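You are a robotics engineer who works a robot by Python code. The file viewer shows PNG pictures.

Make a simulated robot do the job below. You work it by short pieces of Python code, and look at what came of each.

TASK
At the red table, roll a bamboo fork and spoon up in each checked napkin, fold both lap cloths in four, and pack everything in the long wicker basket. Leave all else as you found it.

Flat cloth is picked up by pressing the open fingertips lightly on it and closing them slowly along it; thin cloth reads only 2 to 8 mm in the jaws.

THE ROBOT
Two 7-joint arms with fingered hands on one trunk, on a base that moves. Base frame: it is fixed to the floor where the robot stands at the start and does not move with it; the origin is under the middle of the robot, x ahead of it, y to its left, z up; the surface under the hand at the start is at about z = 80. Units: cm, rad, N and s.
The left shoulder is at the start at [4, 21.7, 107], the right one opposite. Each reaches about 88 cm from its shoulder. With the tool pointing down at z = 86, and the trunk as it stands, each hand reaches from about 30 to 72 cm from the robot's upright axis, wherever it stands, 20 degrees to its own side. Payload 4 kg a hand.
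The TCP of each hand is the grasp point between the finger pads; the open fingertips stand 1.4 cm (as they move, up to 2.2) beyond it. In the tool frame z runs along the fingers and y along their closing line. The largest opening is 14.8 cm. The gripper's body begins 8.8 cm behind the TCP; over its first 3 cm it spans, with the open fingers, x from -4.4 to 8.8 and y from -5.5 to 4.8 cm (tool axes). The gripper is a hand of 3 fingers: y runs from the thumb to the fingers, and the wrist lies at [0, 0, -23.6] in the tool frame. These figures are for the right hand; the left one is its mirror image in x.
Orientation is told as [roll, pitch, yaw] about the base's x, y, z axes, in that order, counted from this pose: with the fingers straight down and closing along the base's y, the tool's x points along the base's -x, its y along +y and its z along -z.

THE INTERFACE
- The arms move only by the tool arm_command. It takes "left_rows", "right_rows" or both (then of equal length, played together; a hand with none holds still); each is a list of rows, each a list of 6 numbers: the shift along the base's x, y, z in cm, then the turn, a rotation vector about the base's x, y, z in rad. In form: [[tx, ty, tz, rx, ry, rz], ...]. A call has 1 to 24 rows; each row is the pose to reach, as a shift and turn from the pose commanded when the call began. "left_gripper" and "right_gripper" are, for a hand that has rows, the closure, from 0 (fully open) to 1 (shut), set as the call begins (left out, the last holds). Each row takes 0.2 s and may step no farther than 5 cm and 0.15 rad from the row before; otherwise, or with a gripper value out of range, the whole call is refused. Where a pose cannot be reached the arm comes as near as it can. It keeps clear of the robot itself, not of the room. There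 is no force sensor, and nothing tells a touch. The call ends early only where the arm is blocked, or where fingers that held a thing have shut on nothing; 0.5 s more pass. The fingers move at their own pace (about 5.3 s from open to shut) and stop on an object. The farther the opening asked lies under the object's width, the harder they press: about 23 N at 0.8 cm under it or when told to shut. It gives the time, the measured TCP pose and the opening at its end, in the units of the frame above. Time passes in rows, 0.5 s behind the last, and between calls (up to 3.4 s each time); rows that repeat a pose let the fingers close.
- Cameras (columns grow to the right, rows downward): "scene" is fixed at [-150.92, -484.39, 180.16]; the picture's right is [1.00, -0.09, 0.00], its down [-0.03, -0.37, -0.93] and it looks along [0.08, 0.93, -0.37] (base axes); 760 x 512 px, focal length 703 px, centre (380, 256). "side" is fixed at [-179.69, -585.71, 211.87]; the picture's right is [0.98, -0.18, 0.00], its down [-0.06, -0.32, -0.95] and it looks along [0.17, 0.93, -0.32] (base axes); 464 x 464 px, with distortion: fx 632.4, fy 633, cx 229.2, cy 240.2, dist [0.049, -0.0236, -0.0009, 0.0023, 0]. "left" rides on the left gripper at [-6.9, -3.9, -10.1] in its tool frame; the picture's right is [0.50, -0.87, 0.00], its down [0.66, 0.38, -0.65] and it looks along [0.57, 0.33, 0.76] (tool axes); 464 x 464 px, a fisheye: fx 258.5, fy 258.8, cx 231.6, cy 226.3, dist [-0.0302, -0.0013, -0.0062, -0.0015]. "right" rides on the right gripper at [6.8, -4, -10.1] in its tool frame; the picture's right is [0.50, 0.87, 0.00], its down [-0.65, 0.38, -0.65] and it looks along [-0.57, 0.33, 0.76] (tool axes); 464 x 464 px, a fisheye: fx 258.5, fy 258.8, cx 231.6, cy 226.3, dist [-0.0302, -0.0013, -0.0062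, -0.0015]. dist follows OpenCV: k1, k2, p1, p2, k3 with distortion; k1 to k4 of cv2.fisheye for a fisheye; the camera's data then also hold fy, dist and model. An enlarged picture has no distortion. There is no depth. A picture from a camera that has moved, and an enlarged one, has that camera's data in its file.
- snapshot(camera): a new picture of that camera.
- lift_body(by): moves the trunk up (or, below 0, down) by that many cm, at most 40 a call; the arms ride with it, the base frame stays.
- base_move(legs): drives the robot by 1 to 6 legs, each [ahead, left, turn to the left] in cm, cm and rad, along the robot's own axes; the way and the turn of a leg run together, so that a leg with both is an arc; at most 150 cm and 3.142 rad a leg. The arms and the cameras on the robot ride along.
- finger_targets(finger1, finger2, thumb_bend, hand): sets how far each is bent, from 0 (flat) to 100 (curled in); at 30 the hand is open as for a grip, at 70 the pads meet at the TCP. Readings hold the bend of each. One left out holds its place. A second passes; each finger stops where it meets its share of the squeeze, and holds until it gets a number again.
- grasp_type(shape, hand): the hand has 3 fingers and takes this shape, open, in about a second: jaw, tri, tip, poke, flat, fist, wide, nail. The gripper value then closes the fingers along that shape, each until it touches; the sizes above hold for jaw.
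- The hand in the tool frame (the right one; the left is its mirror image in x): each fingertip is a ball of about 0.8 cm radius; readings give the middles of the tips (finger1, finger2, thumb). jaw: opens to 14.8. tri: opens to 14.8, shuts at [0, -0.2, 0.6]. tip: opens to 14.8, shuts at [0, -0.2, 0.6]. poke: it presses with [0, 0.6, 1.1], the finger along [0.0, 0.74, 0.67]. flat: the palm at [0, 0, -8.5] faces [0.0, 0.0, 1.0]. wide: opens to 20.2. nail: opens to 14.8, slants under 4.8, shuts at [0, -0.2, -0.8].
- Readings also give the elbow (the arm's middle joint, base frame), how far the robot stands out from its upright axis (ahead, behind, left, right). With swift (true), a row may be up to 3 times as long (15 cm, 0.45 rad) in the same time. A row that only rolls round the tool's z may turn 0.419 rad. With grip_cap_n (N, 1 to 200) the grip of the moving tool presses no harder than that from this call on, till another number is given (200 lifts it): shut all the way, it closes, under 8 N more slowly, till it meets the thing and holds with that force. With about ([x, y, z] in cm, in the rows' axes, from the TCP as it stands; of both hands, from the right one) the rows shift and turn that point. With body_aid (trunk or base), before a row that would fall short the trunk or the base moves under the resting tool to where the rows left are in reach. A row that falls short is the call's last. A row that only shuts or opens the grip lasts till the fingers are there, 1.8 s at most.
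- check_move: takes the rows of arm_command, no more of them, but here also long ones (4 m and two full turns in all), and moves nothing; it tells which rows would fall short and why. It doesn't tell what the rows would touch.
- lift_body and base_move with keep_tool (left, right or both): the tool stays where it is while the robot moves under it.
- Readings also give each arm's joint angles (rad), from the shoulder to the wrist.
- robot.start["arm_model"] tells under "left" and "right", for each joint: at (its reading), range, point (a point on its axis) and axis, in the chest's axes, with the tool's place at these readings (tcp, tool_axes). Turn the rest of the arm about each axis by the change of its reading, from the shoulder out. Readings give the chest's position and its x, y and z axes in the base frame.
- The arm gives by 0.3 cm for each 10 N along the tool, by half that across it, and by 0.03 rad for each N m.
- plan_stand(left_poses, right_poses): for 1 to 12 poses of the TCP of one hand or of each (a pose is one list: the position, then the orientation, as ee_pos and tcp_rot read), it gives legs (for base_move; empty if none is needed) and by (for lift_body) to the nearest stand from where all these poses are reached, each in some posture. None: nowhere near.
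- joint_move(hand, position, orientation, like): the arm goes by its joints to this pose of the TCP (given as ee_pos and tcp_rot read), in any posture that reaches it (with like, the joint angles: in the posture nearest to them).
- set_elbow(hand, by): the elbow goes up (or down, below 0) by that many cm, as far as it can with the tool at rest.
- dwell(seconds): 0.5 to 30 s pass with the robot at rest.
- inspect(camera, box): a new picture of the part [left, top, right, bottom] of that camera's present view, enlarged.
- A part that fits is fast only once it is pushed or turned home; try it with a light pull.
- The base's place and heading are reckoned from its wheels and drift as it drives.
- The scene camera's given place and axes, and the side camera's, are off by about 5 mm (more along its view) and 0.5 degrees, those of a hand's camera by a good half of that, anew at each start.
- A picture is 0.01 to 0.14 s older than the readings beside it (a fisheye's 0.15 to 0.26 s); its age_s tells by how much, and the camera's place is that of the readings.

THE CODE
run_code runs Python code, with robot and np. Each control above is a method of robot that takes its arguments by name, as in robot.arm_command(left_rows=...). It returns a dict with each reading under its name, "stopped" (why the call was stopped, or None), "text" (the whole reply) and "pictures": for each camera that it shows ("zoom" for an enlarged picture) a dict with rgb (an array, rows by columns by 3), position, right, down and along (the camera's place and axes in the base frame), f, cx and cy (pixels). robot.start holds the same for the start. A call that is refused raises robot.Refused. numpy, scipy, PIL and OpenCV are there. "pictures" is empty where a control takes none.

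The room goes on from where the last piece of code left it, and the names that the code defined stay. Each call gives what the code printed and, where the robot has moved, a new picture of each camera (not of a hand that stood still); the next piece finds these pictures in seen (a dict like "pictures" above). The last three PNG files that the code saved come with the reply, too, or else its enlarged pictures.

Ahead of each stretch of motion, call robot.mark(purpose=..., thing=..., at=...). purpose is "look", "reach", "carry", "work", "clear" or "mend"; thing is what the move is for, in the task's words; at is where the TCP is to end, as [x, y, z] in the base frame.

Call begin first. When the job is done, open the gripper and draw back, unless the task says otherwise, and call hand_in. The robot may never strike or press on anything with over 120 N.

Request:
begin()

```text
The code runs in /workdir/runs/start0.
clock: 0.0
left_ee_pos: [48.95, 38.03, 94.61]
left_tcp_rot: [0.0, 0.0, -0.002]
left_width: 14.8
left_shape: jaw
left_bend: [30.0, 30.0, 30.0]
left_fingertips: [[-7.08, 4.06, 0.57], [7.14, 4.06, 0.57], [-0.05, -8.18, 0.64]]
left_joint angles: [1.803, 1.025, -1.546, 1.628, -2.234, 2.234, -1.749]
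left_elbow: [24.9, 51.3, 112.0]
right_ee_pos: [51.79, -21.61, 82.66]
right_tcp_rot: [0.0, 0.002, 0.0]
right_width: 14.8
right_shape: jaw
right_bend: [30.0, 30.0, 30.0]
right_fingertips: [[7.11, 4.08, 0.51], [-6.98, 4.17, 0.58], [0.03, -8.18, 0.62]]
right_joint angles: [1.377, 0.688, -1.292, 1.691, -2.457, 2.164, 1.787]
right_elbow: [33.6, -42.6, 102.0]
trunk travel left (down, up): [-23.9, 26.7]
robot x, y, heading: [0.22, -0.13, -0.001]
stands out: [60.0, 28.0, 58.0, 50.0]
chest position: [0.24, 0.03, 106.98]
chest axes: [[1.0, 0.0, -0.0022], [0.0, 1.0, -0.0003], [0.0022, 0.0003, 1.0]]
at 0 s; pictures: scene, right, left, side
```

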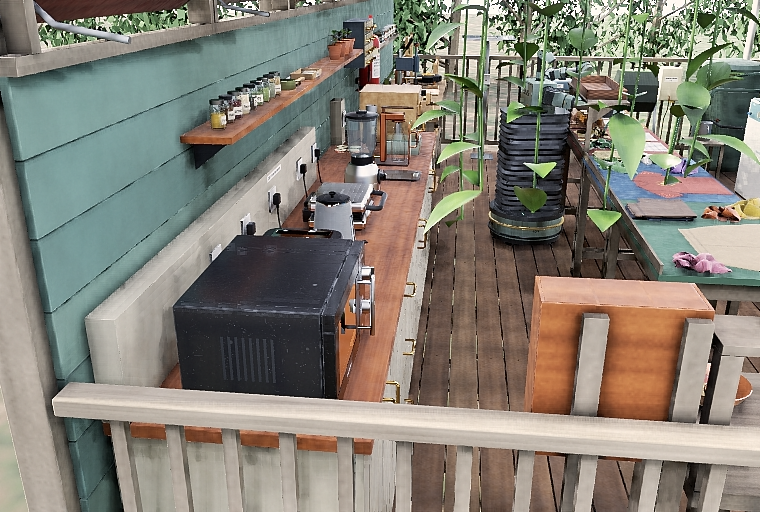

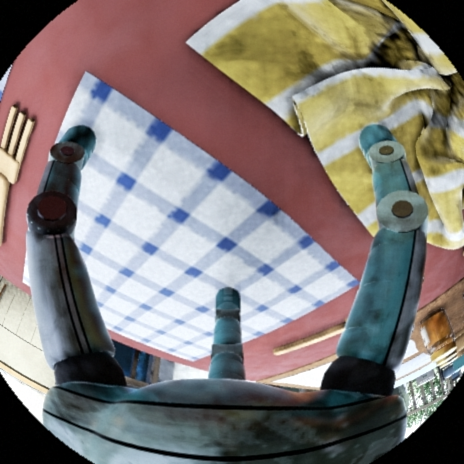

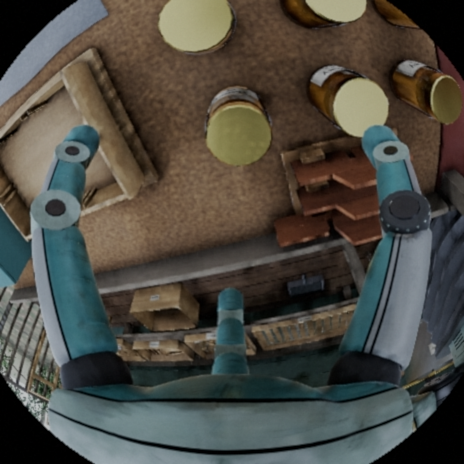

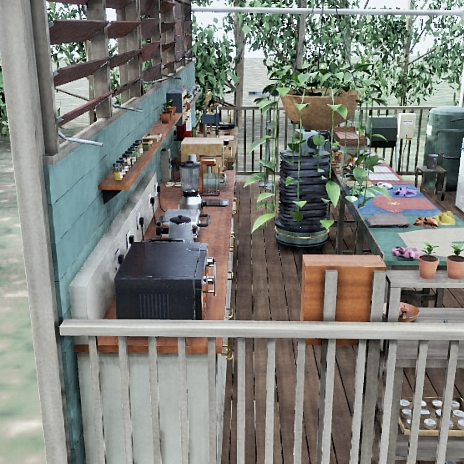

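```python
print(robot.start.keys())
for k,v in robot.start.items():
    if k not in('pictures','text'): print(k,v)
print({k:{a:(b if a!='rgb' else b.shape) for a,b in v.items()} for k,v in robot.start['pictures'].items()})
r=robot.inspect(camera='scene',box=[560,60,760,260])
print({a:(b if a!='rgb' else b.shape) for a,b in r['pictures']['zoom'].items()})
r=robot.inspect(camera='side',box=[310,110,460,260])
r=robot.inspect(camera='scene',box=[570,100,700,200])
```

```text
dict_keys(['stopped', 'text', 'clock', 'left_ee_pos', 'left_tcp_rot', 'left_width', 'left_shape', 'left_bend', 'left_fingertips', 'left_joint angles', 'left_elbow', 'right_ee_pos', 'right_tcp_rot', 'right_width', 'right_shape', 'right_bend', 'right_fingertips', 'right_joint angles', 'right_elbow', 'trunk travel left (down, up)', 'robot x, y, heading', 'stands out', 'chest position', 'chest axes', 'pictures', 'arm_model'])
stopped None
clock 0.0
left_ee_pos [48.95, 38.03, 94.61]
left_tcp_rot [0.0, 0.0, -0.002]
left_width 14.8
left_shape jaw
left_bend [30.0, 30.0, 30.0]
left_fingertips [[-7.08, 4.06, 0.57], [7.14, 4.06, 0.57], [-0.05, -8.18, 0.64]]
left_joint angles [1.803, 1.025, -1.546, 1.628, -2.234, 2.234, -1.749]
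left_elbow [24.9, 51.3, 112.0]
right_ee_pos [51.79, -21.61, 82.66]
right_tcp_rot [0.0, 0.002, 0.0]
right_width 14.8
right_shape jaw
right_bend [30.0, 30.0, 30.0]
right_fingertips [[7.11, 4.08, 0.51], [-6.98, 4.17, 0.58], [0.03, -8.18, 0.62]]
right_joint angles [1.377, 0.688, -1.292, 1.691, -2.457, 2.164, 1.787]
right_elbow [33.6, -42.6, 102.0]
trunk travel left (down, up) [-23.9, 26.7]
robot x, y, heading [0.22, -0.13, -0.001]
stands out [60.0, 28.0, 58.0, 50.0]
chest position [0.24, 0.03, 106.98]
chest axes [[1.0, 0.0, -0.0022], [0.0, 1.0, -0.0003], [0.0022, 0.0003, 1.0]]
arm_model {'left': {'at': [1.80223, 1.02486, -1.54601, 1.62874, -2.2342, 2.23332, -1.74934], 'range': [[-1.15192, 2.96706], [-0.40143, 2.56563], [-2.56563, 2.56563], [0.03491, 2.51327], [-2.86234, 2.86234], [-2.86234, 2.86234], [-3.00197, 3.00197]], 'point': [[3.76, 14.61, -0.01], [3.76, 21.63, 0.0], [9.3, 30.99, 1.32], [24.69, 51.28, 5.06], [33.42, 48.7, 7.37], [48.43, 37.98, 11.41], [48.45, 37.98, 5.91]], 'axis': [[0.0, -1.0, -0.0003], [-0.2315, -0.0003, 0.9728], [-0.5051, -0.8546, -0.1204], [0.252, -0.0126, -0.9676], [-0.7947, 0.5678, -0.2143], [-0.1551, 0.8523, 0.4996], [-0.0042, -0.0001, 1.0]], 'slides': [False, False, False, False, False, False, False], 'tcp': [48.53, 37.98, -12.15], 'tool_axes': [[-1.0, 0.001, -0.0042], [0.001, 1.0, 0.0001], [0.0042, 0.0001, -1.0]]}, 'right': {'at': [1.37672, 0.68818, -1.29085, 1.69175, -2.45795, 2.16421, 1.78687], 'range': [[-1.15192, 2.96706], [-0.40143, 2.56563], [-2.56563, 2.56563], [0.03491, 2.51327], [-2.86234, 2.86234], [-2.86234, 2.86234], [-3.00197, 3.00197]], 'point': [[3.76, -14.67, -0.01], [3.76, -21.69, -0.02], [12.07, -28.65, -1.63], [33.42, -42.65, -4.94], [40.85, -37.05, -3.8], [51.35, -21.68, -0.56], [51.37, -21.68, -6.06]], 'axis': [[0.0, -1.0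, -0.0003], [-0.1908, 0.0003, -0.9816], [0.7582, -0.6351, -0.1475], [0.0111, -0.2137, 0.9768], [0.5557, 0.8135, 0.1716], [-0.1842, 0.8462, -0.5001], [0.0033, 0.0008, -1.0]], 'slides': [False, False, False, False, False, False, False], 'tcp': [51.43, -21.66, -24.12], 'tool_axes': [[-1.0, -0.0002, -0.0033], [-0.0002, 1.0, 0.0008], [0.0033, 0.0008, -1.0]]}}
{'scene': {'position': array([-150.92, -484.39,  180.16]), 'right': array([ 0.9963, -0.0859,  0.    ]), 'down': array([-0.0315, -0.3659, -0.9301]), 'along': array([ 0.0799,  0.9267, -0.3672]), 'f': 703.4, 'cx': 380.0, 'cy': 256.0, 'age_s': 0.093, 'rgb': (512, 760, 3)}, 'right': {'position': array([ 44.98, -25.75,  92.78]), 'right': array([-0.5002,  0.8659,  0.0028]), 'down': array([0.6571, 0.3775, 0.6524]), 'along': array([ 0.5639,  0.3281, -0.7578]), 'f': 258.5, 'cx': 231.6, 'cy': 226.3, 'fy': 258.8, 'dist': array([-0.0302, -0.0013, -0.0062, -0.0015]), 'model': 'fisheye', 'age_s': 0.195, 'rgb': (464, 464, 3)}, 'left': {'position': array([ 55.84,  34.03, 104.77]), 'right': array([-5.009e-01, -8.655e-01,  1.000e-04]), 'down': array([-0.6536,  0.3785,  0.6554]), 'along': array([-0.5673,  0.3283, -0.7553]), 'f': 258.5, 'cx': 231.6, 'cy': 226.3, 'fy': 258.8, 'dist': array([-0.0302, -0.0013, -0.0062, -0.0015]), 'model': 'fisheye', 'age_s': 0.193, 'rgb': (464, 464, 3)}, 'side': {'position': array([-179.69, -585.71,  211.87]), 'right': array([ 0.9836, -0.1802,  0.    ]), 'down': array([-0.0583, -0.3182, -0.9462]), 'along': array([ 0.1705,  0.9308, -0.3235]), 'f': 632.4, 'cx': 229.2, 'cy': 240.2, 'fy': 633.0, 'dist': array([ 0.049 , -0.0236, -0.0009,  0.0023,  0.    ]), 'model': 'radial', 'age_s': 0.077, 'rgb': (464, 464, 3)}}
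{'position': array([-150.92, -484.39,  180.16]), 'right': array([ 0.9963, -0.0859,  0.    ]), 'down': array([-0.0315, -0.3659, -0.9301]), 'along': array([ 0.0799,  0.9267, -0.3672]), 'f': 1800.6, 'cx': -212.8, 'cy': 501.8, 'age_s': 0.093, 'rgb': (512, 760, 3)}
at 0 s; pictures: 002_zoom.png, 003_zoom.png, 004_zoom.png
```

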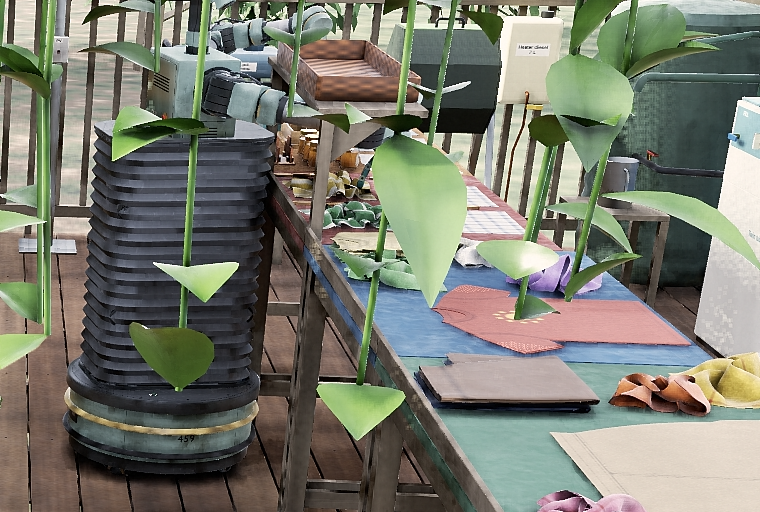

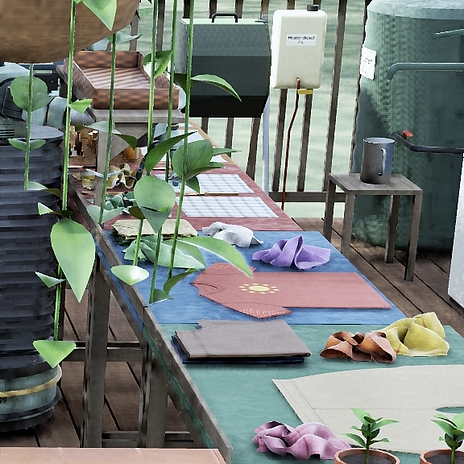

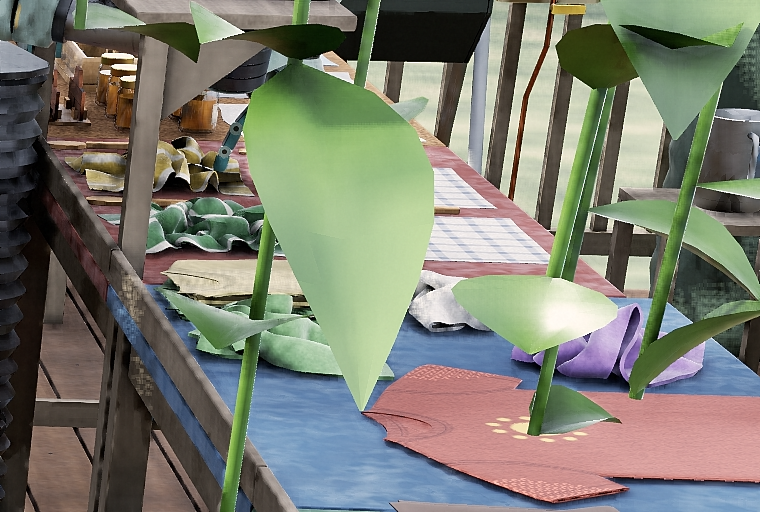

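```python
r=robot.inspect(camera='side',box=[322,118,400,196])
r=robot.inspect(camera='scene',box=[555,55,675,135])
r=robot.inspect(camera='side',box=[335,150,412,200])
```

```text
at 0 s; pictures: 005_zoom.png, 006_zoom.png, 007_zoom.png
```

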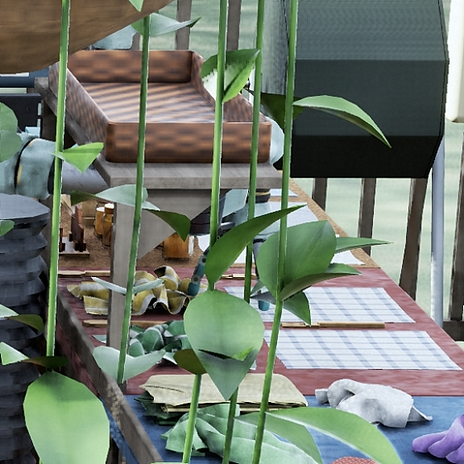

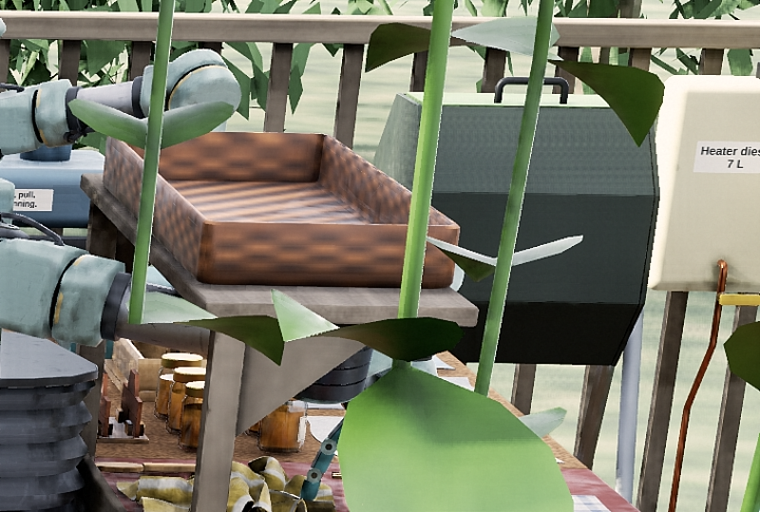

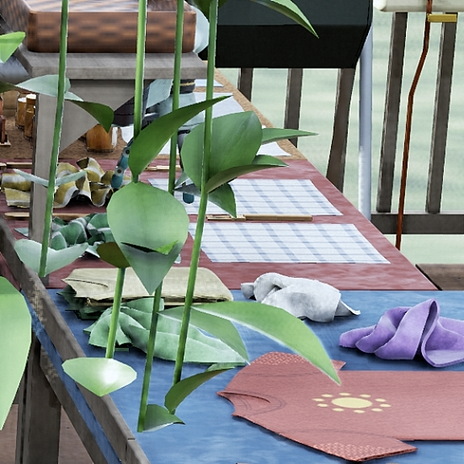

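```python
import cv2
from PIL import Image
from scipy.spatial.transform import Rotation as Rot
def proj(c,P):
    P=np.asarray(P,float); d=P-np.array(c['position'])
    X=d@np.array(c['right']);Y=d@np.array(c['down']);Z=d@np.array(c['along'])
    fy=c.get('fy',c['f']); m=c.get('model')
    if m=='fisheye':
        r=np.hypot(X,Y)+1e-9; th=np.arctan2(r,Z); k=c['dist']
        td=th*(1+k[0]*th**2+k[1]*th**4+k[2]*th**6+k[3]*th**8)
        u=c['cx']+c['f']*td*X/r; v=c['cy']+fy*td*Y/r
        u=np.where(th<1.35,u,-999);v=np.where(th<1.35,v,-999)
    else:
        x=X/Z;y=Y/Z
        if m=='radial':
            k1,k2,p1,p2,k3=c['dist'];r2=x*x+y*y;s=1+k1*r2+k2*r2**2+k3*r2**3
            x,y=x*s+2*p1*x*y+p2*(r2+2*x*x),y*s+p1*(r2+2*y*y)+2*p2*x*y
        u=c['cx']+c['f']*x;v=c['cy']+fy*y
    return np.stack([u,v],-1)
def ray(c,u,v):
    fy=c.get('fy',c['f']); m=c.get('model')
    x=(u-c['cx'])/c['f'];y=(v-c['cy'])/fy
    if m=='fisheye':
        td=np.hypot(x,y)+1e-9;th=td;k=c['dist']
        for i in range(30): th=td/(1+k[0]*th**2+k[1]*th**4+k[2]*th**6+k[3]*th**8)
        d=np.array([np.sin(th)*x/td,np.sin(th)*y/td,np.cos(th)])
    else:
        if m=='radial':
            p=cv2.undistortPoints(np.array([[[x,y]]],float),np.eye(3),np.array(c['dist']))[0,0];x,y=p
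        d=np.array([x,y,1.])
    d=d[0]*np.array(c['right'])+d[1]*np.array(c['down'])+d[2]*np.array(c['along'])
    return d/np.linalg.norm(d)
def hit(c,u,v,z=80.):
    d=ray(c,u,v);p=np.array(c['position']);return p+d*(z-p[2])/d[2]
def tri(*obs):
    A=np.zeros((3,3));b=np.zeros(3)
    for c,u,v in obs:
        d=ray(c,u,v);M=np.eye(3)-np.outer(d,d);A+=M;b+=M@np.array(c['position'])
    P=np.linalg.solve(A,b)
    err=[float(np.linalg.norm(np.cross(P-np.array(c['position']),ray(c,u,v)))) for c,u,v in obs]
    return P.round(2),np.round(err,2)
def ortho(c,x0,x1,y0,y1,z=80.,s=10,name=None,grid=10):
    # up = +x, left = +y
    H=int((x1-x0)*s);W=int((y1-y0)*s)
    xs=x1-(np.arange(H)+.5)/s;ys=y1-(np.arange(W)+.5)/s
    X,Y=np.meshgrid(xs,ys,indexing='ij')
    uv=proj(c,np.stack([X,Y,np.full_like(X,z)],-1)).astype(np.float32)
    im=cv2.remap(np.ascontiguousarray(c['rgb']),uv[...,0],uv[...,1],cv2.INTER_CUBIC)
    if grid:
        ov=im.copy()
        for x in np.arange(np.ceil(x0/grid)*grid,x1+.01,grid):
            r=int(round((x1-x)*s));cv2.line(ov,(0,r),(W,r),(0,255,255),1)
        for y in np.arange(np.ceil(y0/grid)*grid,y1+.01,grid):
            q=int(round((y1-y)*s));cv2.line(ov,(q,0),(q,H),(0,255,255),1)
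        im=cv2.addWeighted(im,.65,ov,.35,0)
        for x in np.arange(np.ceil(x0/grid)*grid,x1+.01,grid):
            r=int(round((x1-x)*s));cv2.putText(im,'%g'%x,(2,r-2),0,.4,(0,255,0),1)
        for y in np.arange(np.ceil(y0/grid)*grid,y1+.01,grid):
            q=int(round((y1-y)*s));cv2.putText(im,'%g'%y,(q+2,12),0,.4,(0,255,0),1)
    if name: Image.fromarray(im).save(name)
    return im
def big(c,name,k=2):
    im=cv2.resize(c['rgb'],None,fx=k,fy=k,interpolation=cv2.INTER_CUBIC);Image.fromarray(im).save(name)
S0=robot.start['pictures']
ortho(S0['right'],20,100,-70,20,name='a.png')
ortho(S0['left'],10,90,0,90,name='b.png')
big(S0['left'],'c.png')
```

```text
at 0 s; pictures: a.png, b.png, c.png
```

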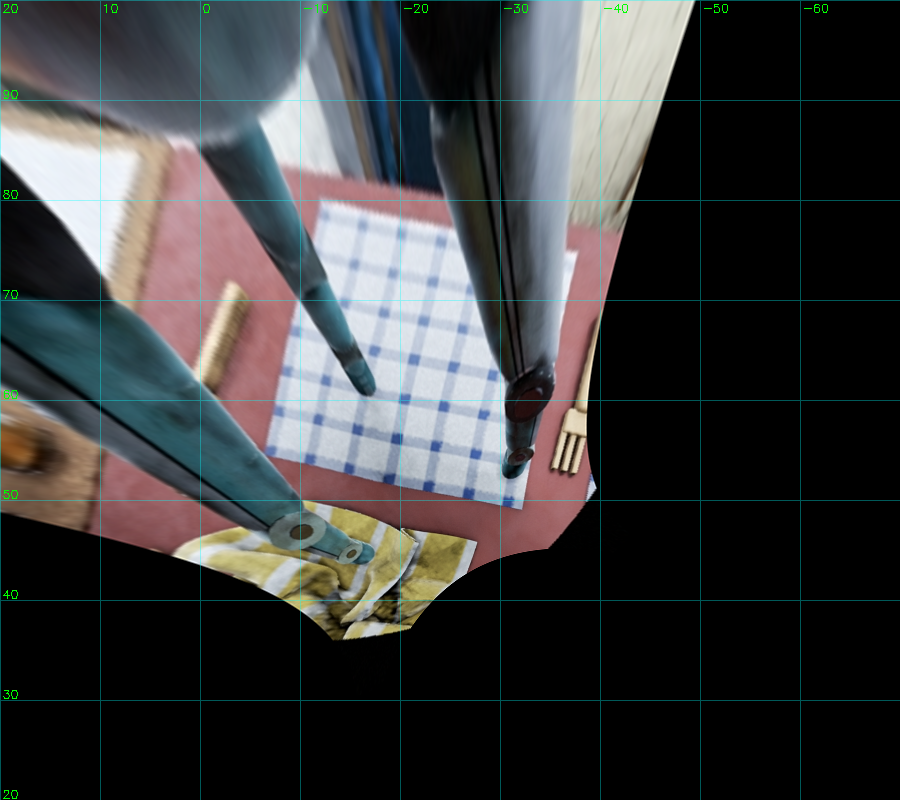

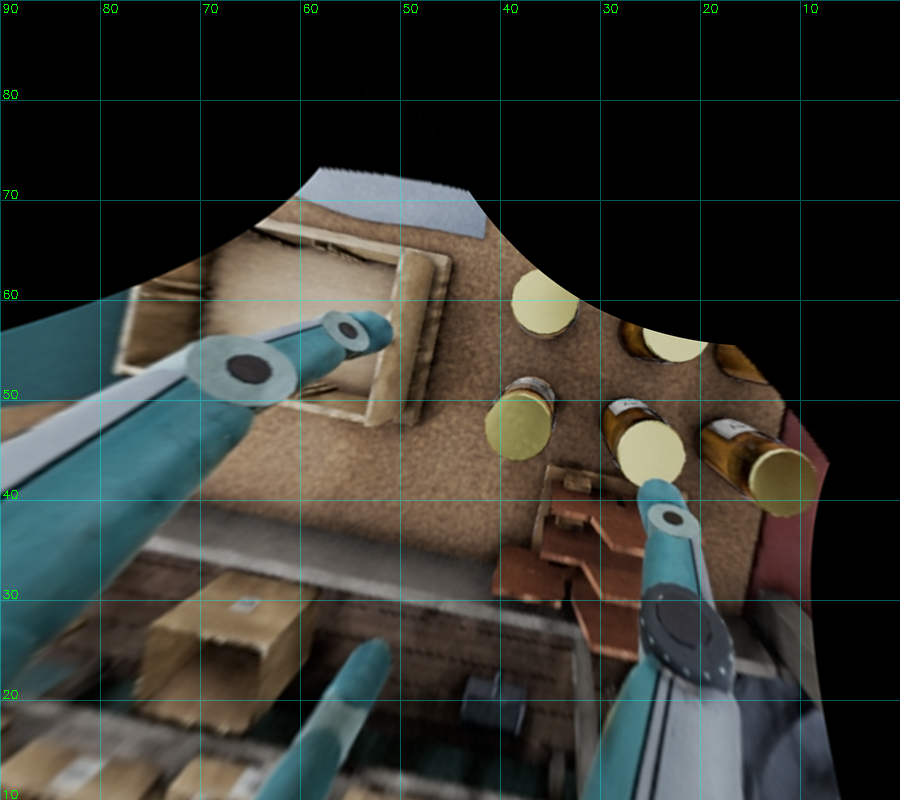

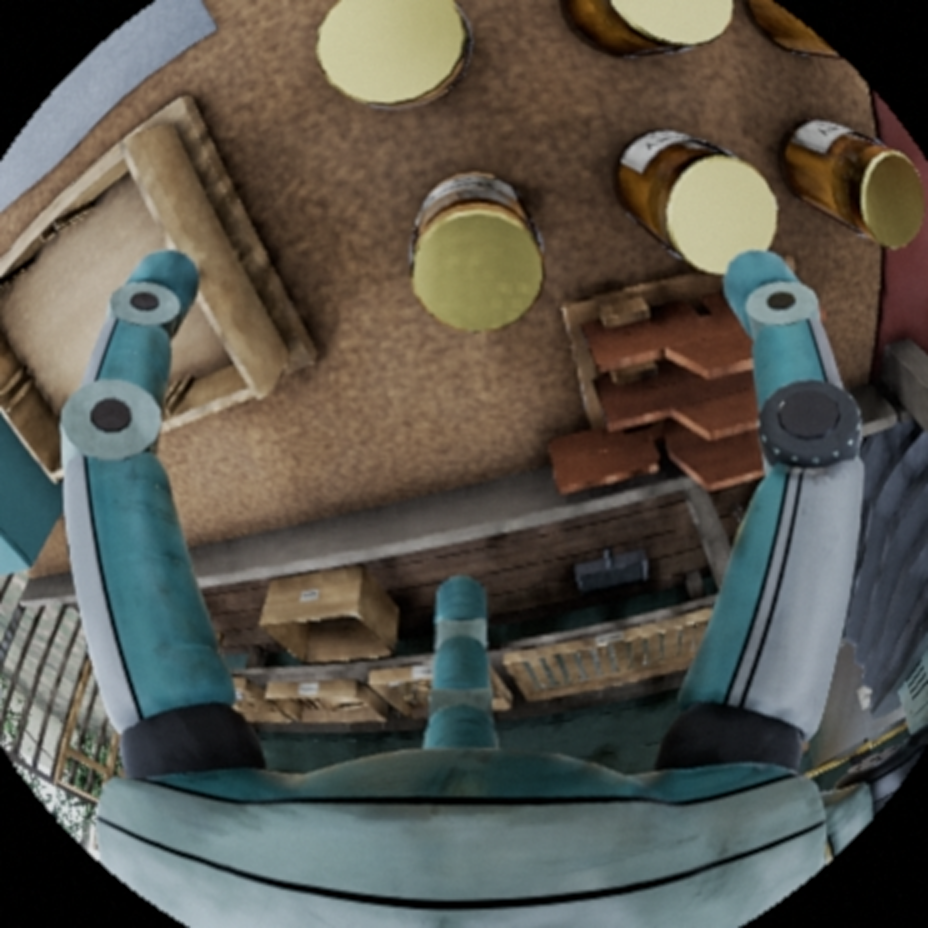

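```python
Z={}
def zoom(cam,box,name=None,k=1):
    r=robot.inspect(camera=cam,box=box);c=r['pictures']['zoom']
    if name:
        im=cv2.resize(c['rgb'],None,fx=k,fy=k,interpolation=cv2.INTER_CUBIC);Image.fromarray(im).save(name)
    return c
Z['a']=zoom('scene',[545,58,697,160],'a.png',1.5)
Z['b']=zoom('side',[318,115,408,205],'b.png',2)
Z['c']=zoom('scene',[555,105,665,180],'c.png',1.5)
```

```text
at 0 s; pictures: a.png, b.png, c.png
```

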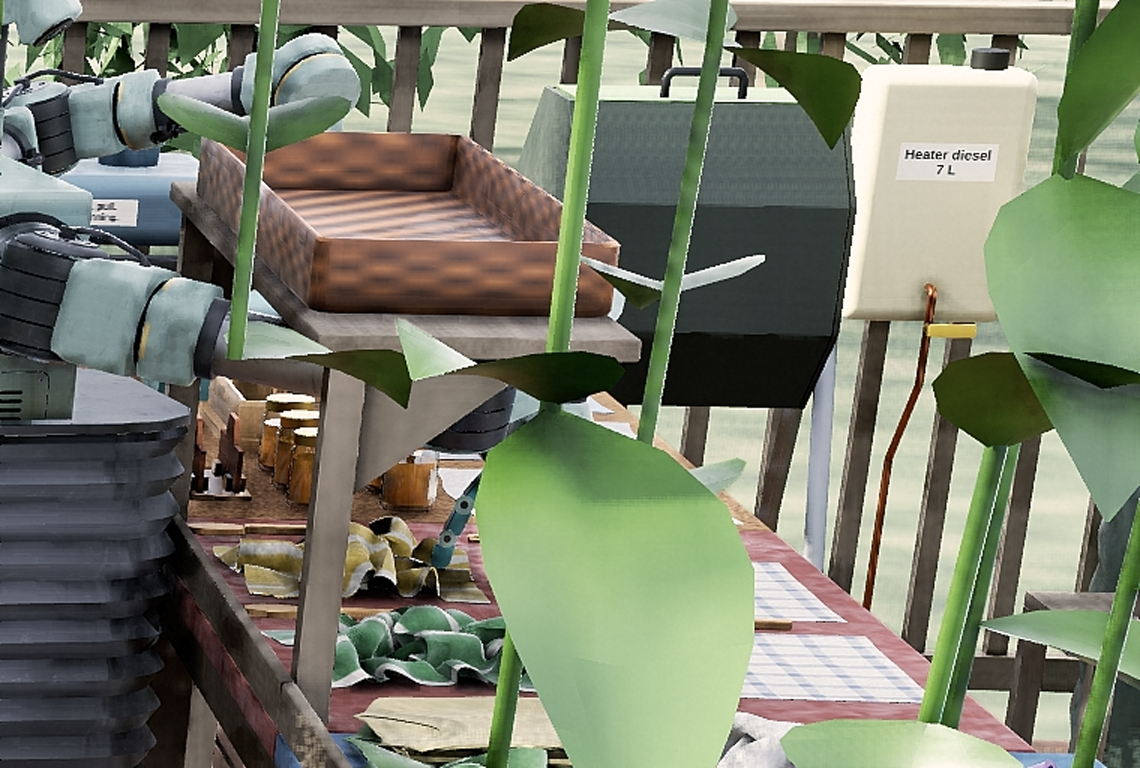

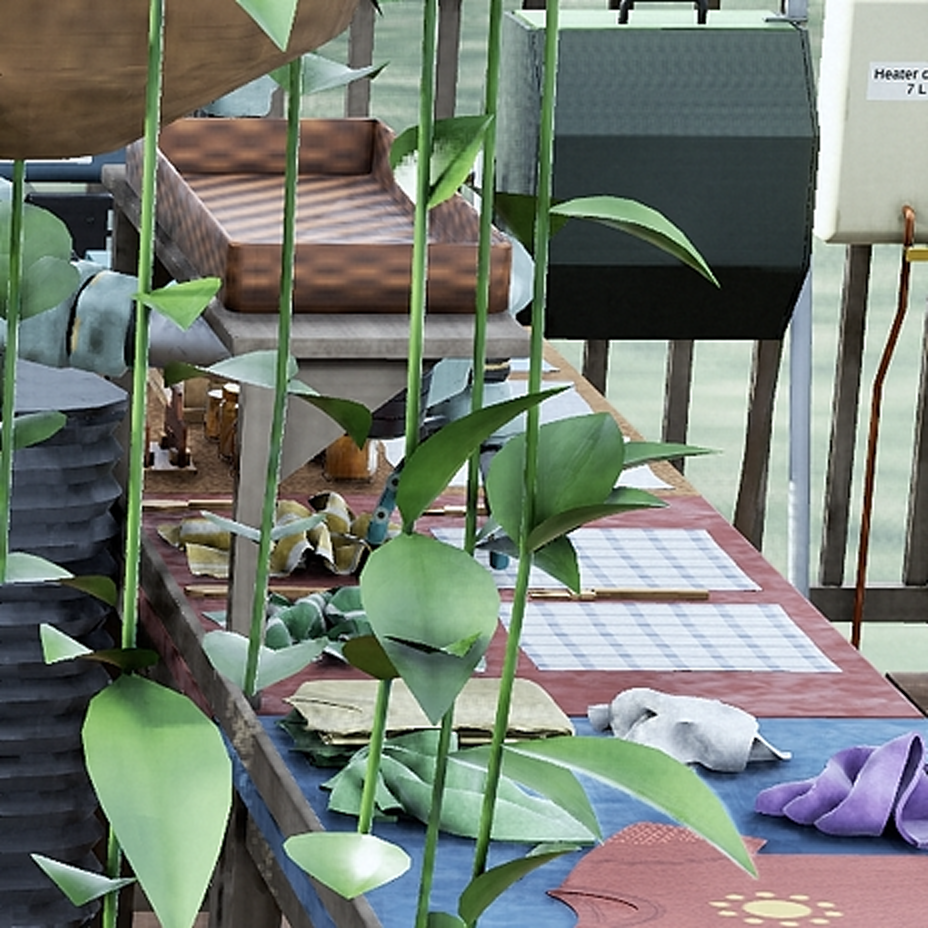

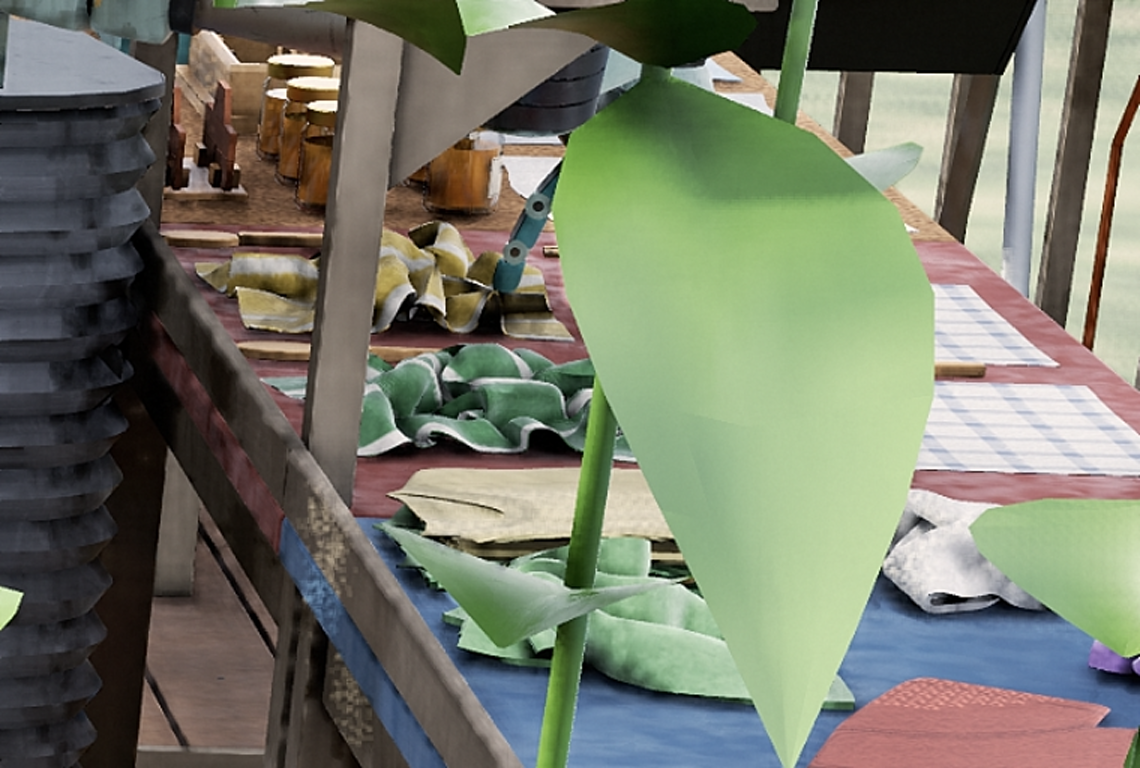

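```python
TH=-0.205
U=np.array([np.cos(TH),np.sin(TH),0]);V=np.array([-np.sin(TH),np.cos(TH),0])
def T(P): P=np.asarray(P);return np.array([P@U,P@V,P[2]]).round(1)
def hitv(c,u,v,vv):
    d=ray(c,u,v);p=np.array(c['position']);return p+d*(vv-p@V)/(d@V)
def hitu(c,u,v,uu):
    d=ray(c,u,v);p=np.array(c['position']);return p+d*(uu-p@U)/(d@U)
a=Z['a'];b=Z['b'];c=Z['c']
print('side table pts')
for n,p in dict(nap1_far_left=(707,530),nap1_far_right=(762,590),nap2_fl=(778,604),nap2_fr=(842,671),nap2_nr=(540,669),red_fr=(924,716),red_fl=(697,495),red_nr=(262,714),red_nl=(146,495),stick=(708,595)).items():
    P=hit(b,p[0]/2,p[1]/2);print(n,P.round(1),T(P))
print('scene')
for n,p in dict(nap1_fl=(778,563),nap1_fr=(845,622),nap2_fl=(866,636),red_fr=(1035,752),red_nr=(330,733),red_nl=(190,524),stick=(792,626),ut1=(190,527),ut1b=(305,529),ut2=(246,610)).items():
    P=hit(a,p[0]/1.5,p[1]/1.5);print(n,P.round(1),T(P))
for n,(pa,pb) in dict(bask_nr_top=((322,238),(233,243)),bask_fr_top=((618,245),(511,243)),bask_fl_top=((459,134),(376,119)),shelf_fr_top=((640,340),(530,340)),shelf_nl=((172,183),(103,167))).items():
    P,e=tri((a,pa[0]/1.5,pa[1]/1.5),(b,pb[0]/2,pb[1]/2));print(n,P,T(P),e)
for n in ['right_ee_pos','right_elbow','left_ee_pos','left_elbow']: print(n,T(robot.start[n]))
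for P in [(54.7,-6.5,80),(49.1,-32.1,80),(80.1,-12,80),(74.9,-37.7,80)]: print(T(P))
```

```text
side table pts
nap1_far_left [ 79.9 -16.2  80. ] [81.5  0.4 80. ]
nap1_far_right [ 74.3 -41.1  80. ] [ 81.1 -25.1  80. ]
nap2_fl [ 73.4 -46.6  80. ] [ 81.3 -30.7  80. ]
nap2_fr [ 68.  -71.8  80. ] [ 81.2 -56.4  80. ]
nap2_nr [ 42.7 -66.4  80. ] [ 55.3 -56.3  80. ]
red_fr [ 67.8 -88.1  80. ] [ 84.3 -72.4  80. ]
red_fl [85.4 -1.2 80. ] [83.9 16.3 80. ]
red_nr [ 13.6 -77.4  80. ] [ 29.  -73.1  80. ]
red_nl [33.1  8.4 80. ] [30.7 15.  80. ]
stick [ 68.7 -42.1  80. ] [ 75.8 -27.2  80. ]
scene
nap1_fl [ 77.5 -14.9  80. ] [78.9  1.2 80. ]
nap1_fr [ 72.2 -40.1  80. ] [ 78.8 -24.5  80. ]
nap2_fl [ 71.4 -45.7  80. ] [ 79.2 -30.2  80. ]
red_fr [ 65.4 -88.   80. ] [ 82.  -72.9  80. ]
red_nr [ 11.7 -76.9  80. ] [ 27.1 -72.9  80. ]
red_nl [29.2  7.7 80. ] [27.1 13.4 80. ]
stick [ 66.8 -41.3  80. ] [ 73.8 -26.8  80. ]
ut1 [28.8  6.2 80. ] [26.9 12.  80. ]
ut1b [39.4  4.3 80. ] [37.7 12.3 80. ]
ut2 [ 21.1 -30.7  80. ] [ 26.9 -25.7  80. ]
bask_nr_top [ 19.19 -46.62 114.57] [ 28.3 -41.7 114.6] [0.9 0.9]
bask_fr_top [ 48.07 -39.16 112.47] [ 55.  -28.6 112.5] [0.74 0.74]
bask_fl_top [ 57.87  20.7  114.14] [ 52.4  32.  114.1] [1.08 1.08]
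shelf_fr_top [ 42.95 -57.15 107.35] [ 53.7 -47.2 107.4] [0.73 0.73]
shelf_nl [ 30.8   22.65 109.76] [ 25.5  28.4 109.8] [1.2 1.2]
right_ee_pos [ 55.1 -10.6  82.7]
right_elbow [ 41.6 -34.9 102. ]
left_ee_pos [40.2 47.2 94.6]
left_elbow [ 13.9  55.3 112. ]
[54.9  4.8 80. ]
[ 54.6 -21.4  80. ]
[80.9  4.6 80. ]
[ 81.  -21.7  80. ]
at 0 s; pictures: none, as the robot has not moved
```

```python
for n,(pa,pb,vv) in dict(shelf_fr_top=((640,340),(530,340),-72),shelf_fr_bot=((640,361),(530,358),-72),shelf_nr_top=((322,337),(233,337),-72),shelf_nl=((172,183),(103,167),14),bask_nr_top=((322,238),(233,243),-63),bask_nr_bot=((312,312),(226,312),-63),bask_fr_top=((618,245),(511,243),-63),bask_fl_top=((459,134),(376,119),5),gusset_low=((357,490),(283,482),-70),post_base=((330,733),(258,700),-72),rail_top=((290,682),(215,660),-73),railtop_l=((180,515),(146,540),14)).items():
    print(n,T(hitv(a,pa[0]/1.5,pa[1]/1.5,vv)),T(hitv(b,pb[0]/2,pb[1]/2,vv)))
print(robot.start['text'])
Z['d']=zoom('scene',[470,40,640,260],'a.png',1.5)
Z['e']=zoom('side',[340,90,464,290],'b.png',2)
Z['f']=zoom('scene',[600,40,760,300],'c.png',1.5)
```

```text
shelf_fr_top [ 47.6 -72.  111.8] [ 49.4 -72.  111.5]
shelf_fr_bot [ 47.8 -72.  110.1] [ 49.5 -72.  110. ]
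shelf_nr_top [ 23.3 -72.  111.5] [ 25.  -72.  111.6]
shelf_nl [ 22.4  14.  112. ] [ 24.8  14.  111.8]
bask_nr_top [ 23.9 -63.  118. ] [ 25.9 -63.  117.8]
bask_nr_bot [ 23.8 -63.  112.1] [ 25.6 -63.  112. ]
bask_fr_top [ 46.9 -63.  117.8] [ 49.  -63.  117.9]
bask_fl_top [ 46.4   5.  117.9] [ 48.8   5.  117.8]
gusset_low [ 27.6 -70.   99.2] [ 30.1 -70.   99.1]
post_base [ 27.2 -72.   79.8] [ 28.8 -72.   80.9]
rail_top [ 23.5 -73.   84.1] [ 24.9 -73.   84.6]
railtop_l [26.1 14.  80.7] [30.8 14.  75.8]
clock: 0.0
left_ee_pos: [48.95, 38.03, 94.61]
left_tcp_rot: [0.0, 0.0, -0.002]
left_width: 14.8
left_shape: jaw
left_bend: [30.0, 30.0, 30.0]
left_fingertips: [[-7.08, 4.06, 0.57], [7.14, 4.06, 0.57], [-0.05, -8.18, 0.64]]
left_joint angles: [1.803, 1.025, -1.546, 1.628, -2.234, 2.234, -1.749]
left_elbow: [24.9, 51.3, 112.0]
right_ee_pos: [51.79, -21.61, 82.66]
right_tcp_rot: [0.0, 0.002, 0.0]
right_width: 14.8
right_shape: jaw
right_bend: [30.0, 30.0, 30.0]
right_fingertips: [[7.11, 4.08, 0.51], [-6.98, 4.17, 0.58], [0.03, -8.18, 0.62]]
right_joint angles: [1.377, 0.688, -1.292, 1.691, -2.457, 2.164, 1.787]
right_elbow: [33.6, -42.6, 102.0]
trunk travel left (down, up): [-23.9, 26.7]
robot x, y, heading: [0.22, -0.13, -0.001]
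stands out: [60.0, 28.0, 58.0, 50.0]
chest position: [0.24, 0.03, 106.98]
chest axes: [[1.0, 0.0, -0.0022], [0.0, 1.0, -0.0003], [0.0022, 0.0003, 1.0]]
at 0 s; pictures: a.png, b.png, c.png
```

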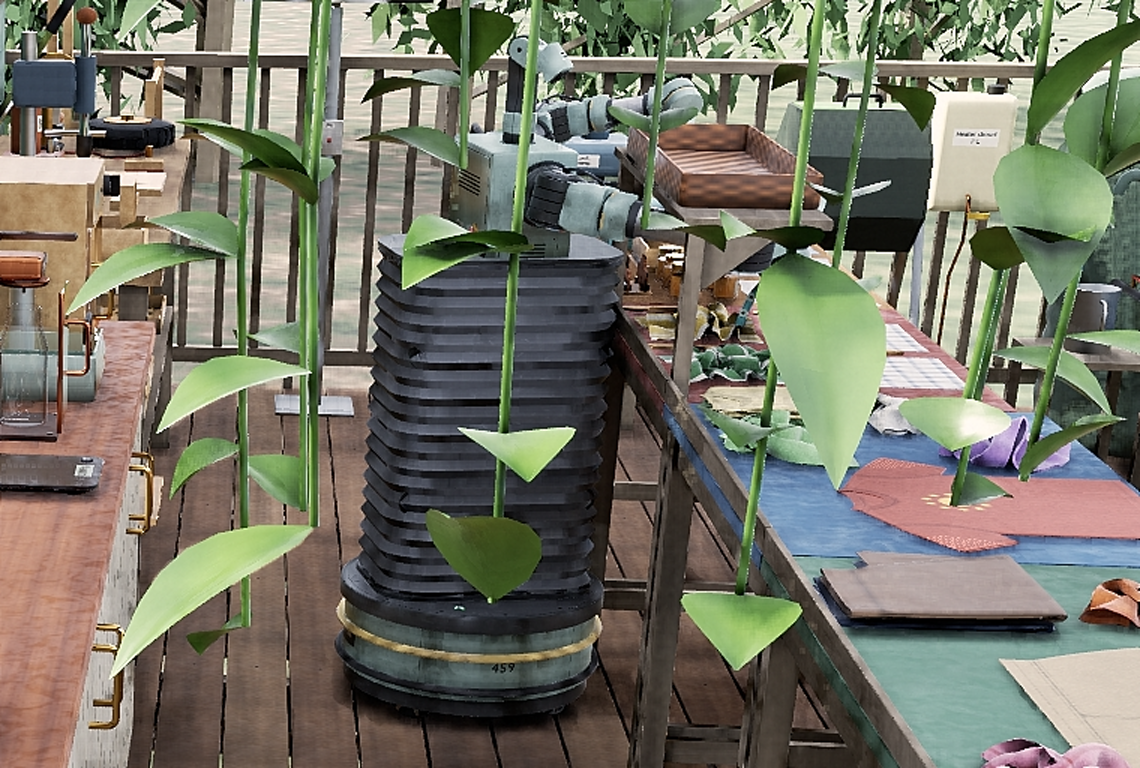

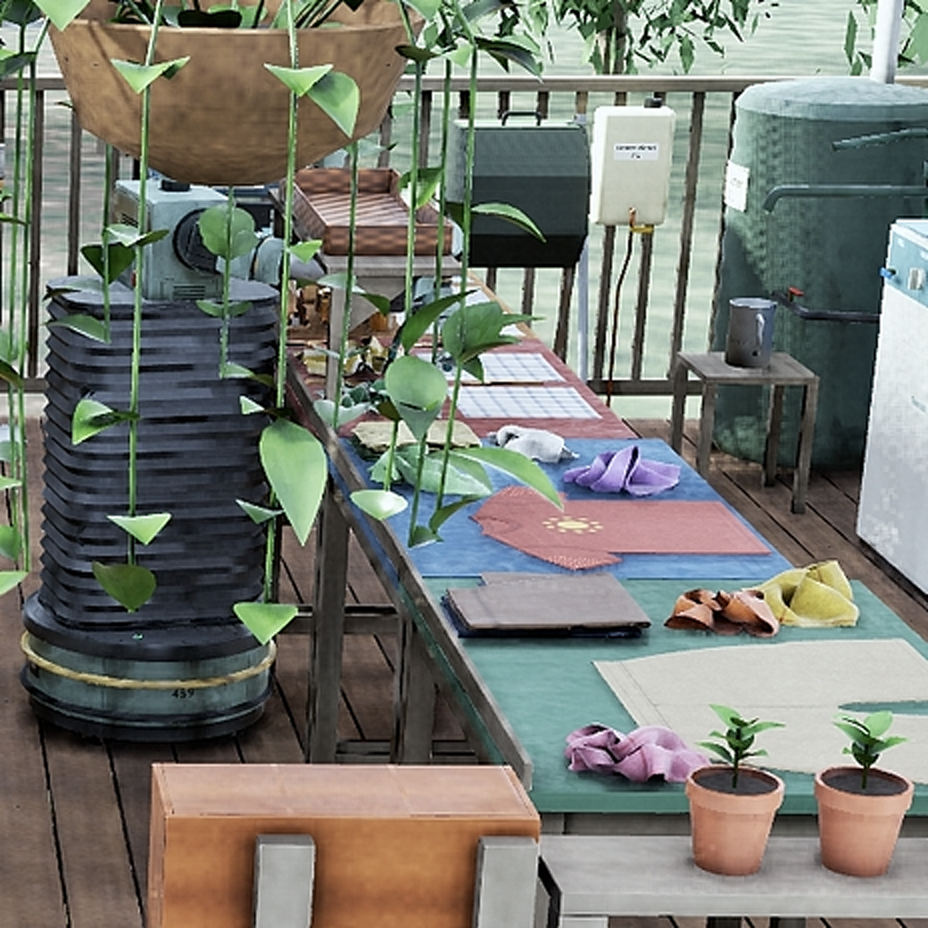

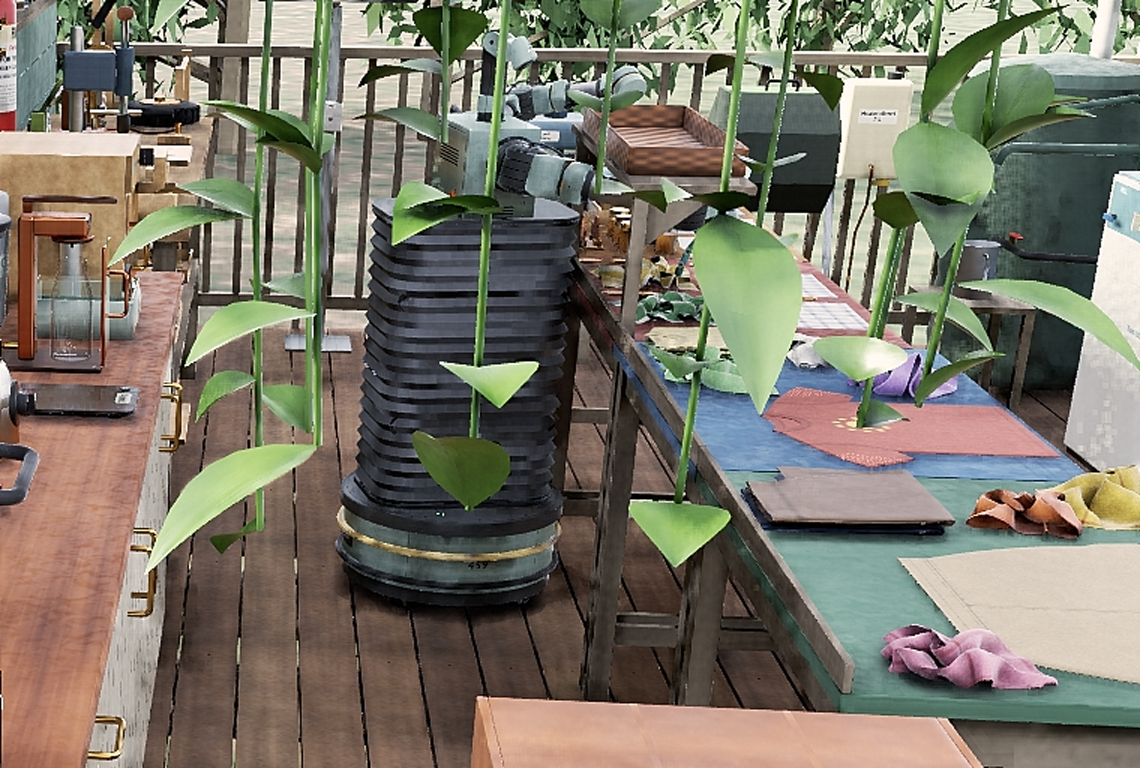

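```python
d=Z['d'];e=Z['e'];f=Z['f']
sc=S0['scene'];sd=S0['side']
for n,p,z in [('robot base front',(470,715),0),('pole plate',(313,410),0),('rail bottom',(250,360),8),('deck end',(240,368),0),('leg',(650,765),0),('counter foot',(133,760),0),('bench foot',(165,440),0)]:
    print(n,T(hit(d,p[0]/1.5,p[1]/1.5,z)))
for n,p,z in [('stool leg fr',(799,512),0),('stool leg',(770,485),0),('stool leg',(703,475),0),('fridge corner',(858,540),0),('fridge 2',(927,600),0),('tank',(830,470),0),('deck end',(650,398),0),('green nr',(535,795),80),('green/blue',(420,578),80),('blue fr',(665,438),80),('blue far right',(810,578),80),('brown far',(475,280),80),('brown far2',(535,335),80)]:
    print(n,T(hit(e,p[0]/2,p[1]/2,z)))
def orthoT(c,u0,u1,v0,v1,z=80.,s=10,name=None,grid=10):
    c2=dict(c);R=np.array([U,V,[0,0,1]])
    for k in('position','right','down','along'): c2[k]=R@np.array(c[k])
    return ortho(c2,u0,u1,v0,v1,z,s,name,grid)
orthoT(sc,-150,250,-350,300,z=0,s=1.6,name='a.png',grid=50)
orthoT(sd,-150,250,-350,300,z=0,s=1.6,name='b.png',grid=50)
orthoT(S0['left'],-120,100,-40,260,z=0,s=3,name='c.png',grid=50)
```

```text
robot base front [ -0.3 -17.2   0. ]
pole plate [-28.9 249.4   0. ]
rail bottom [-49. 282.   8.]
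deck end [-52.1 305.9  -0. ]
leg [ 32.9 -41.5   0. ]
counter foot [-68.6 -50.9   0. ]
bench foot [-72.9 206.4   0. ]
stool leg fr [193.1 170.4   0. ]
stool leg [193.3 199.1   0. ]
stool leg [177.5 209.8   0. ]
fridge corner [200.4 142.8   0. ]
fridge 2 [200.6  89.    0. ]
tank [215.3 216.4   0. ]
deck end [186.  306.1   0. ]
green nr [  26.1 -260.6   80. ]
green/blue [  28.1 -165.    80. ]
blue fr [ 89.1 -72.5  80. ]
blue far right [  89.1 -163.5   80. ]
brown far [83.1 81.6 80. ]
brown far2 [84.2 19.4 80. ]
at 0 s; pictures: a.png, b.png, c.png
```

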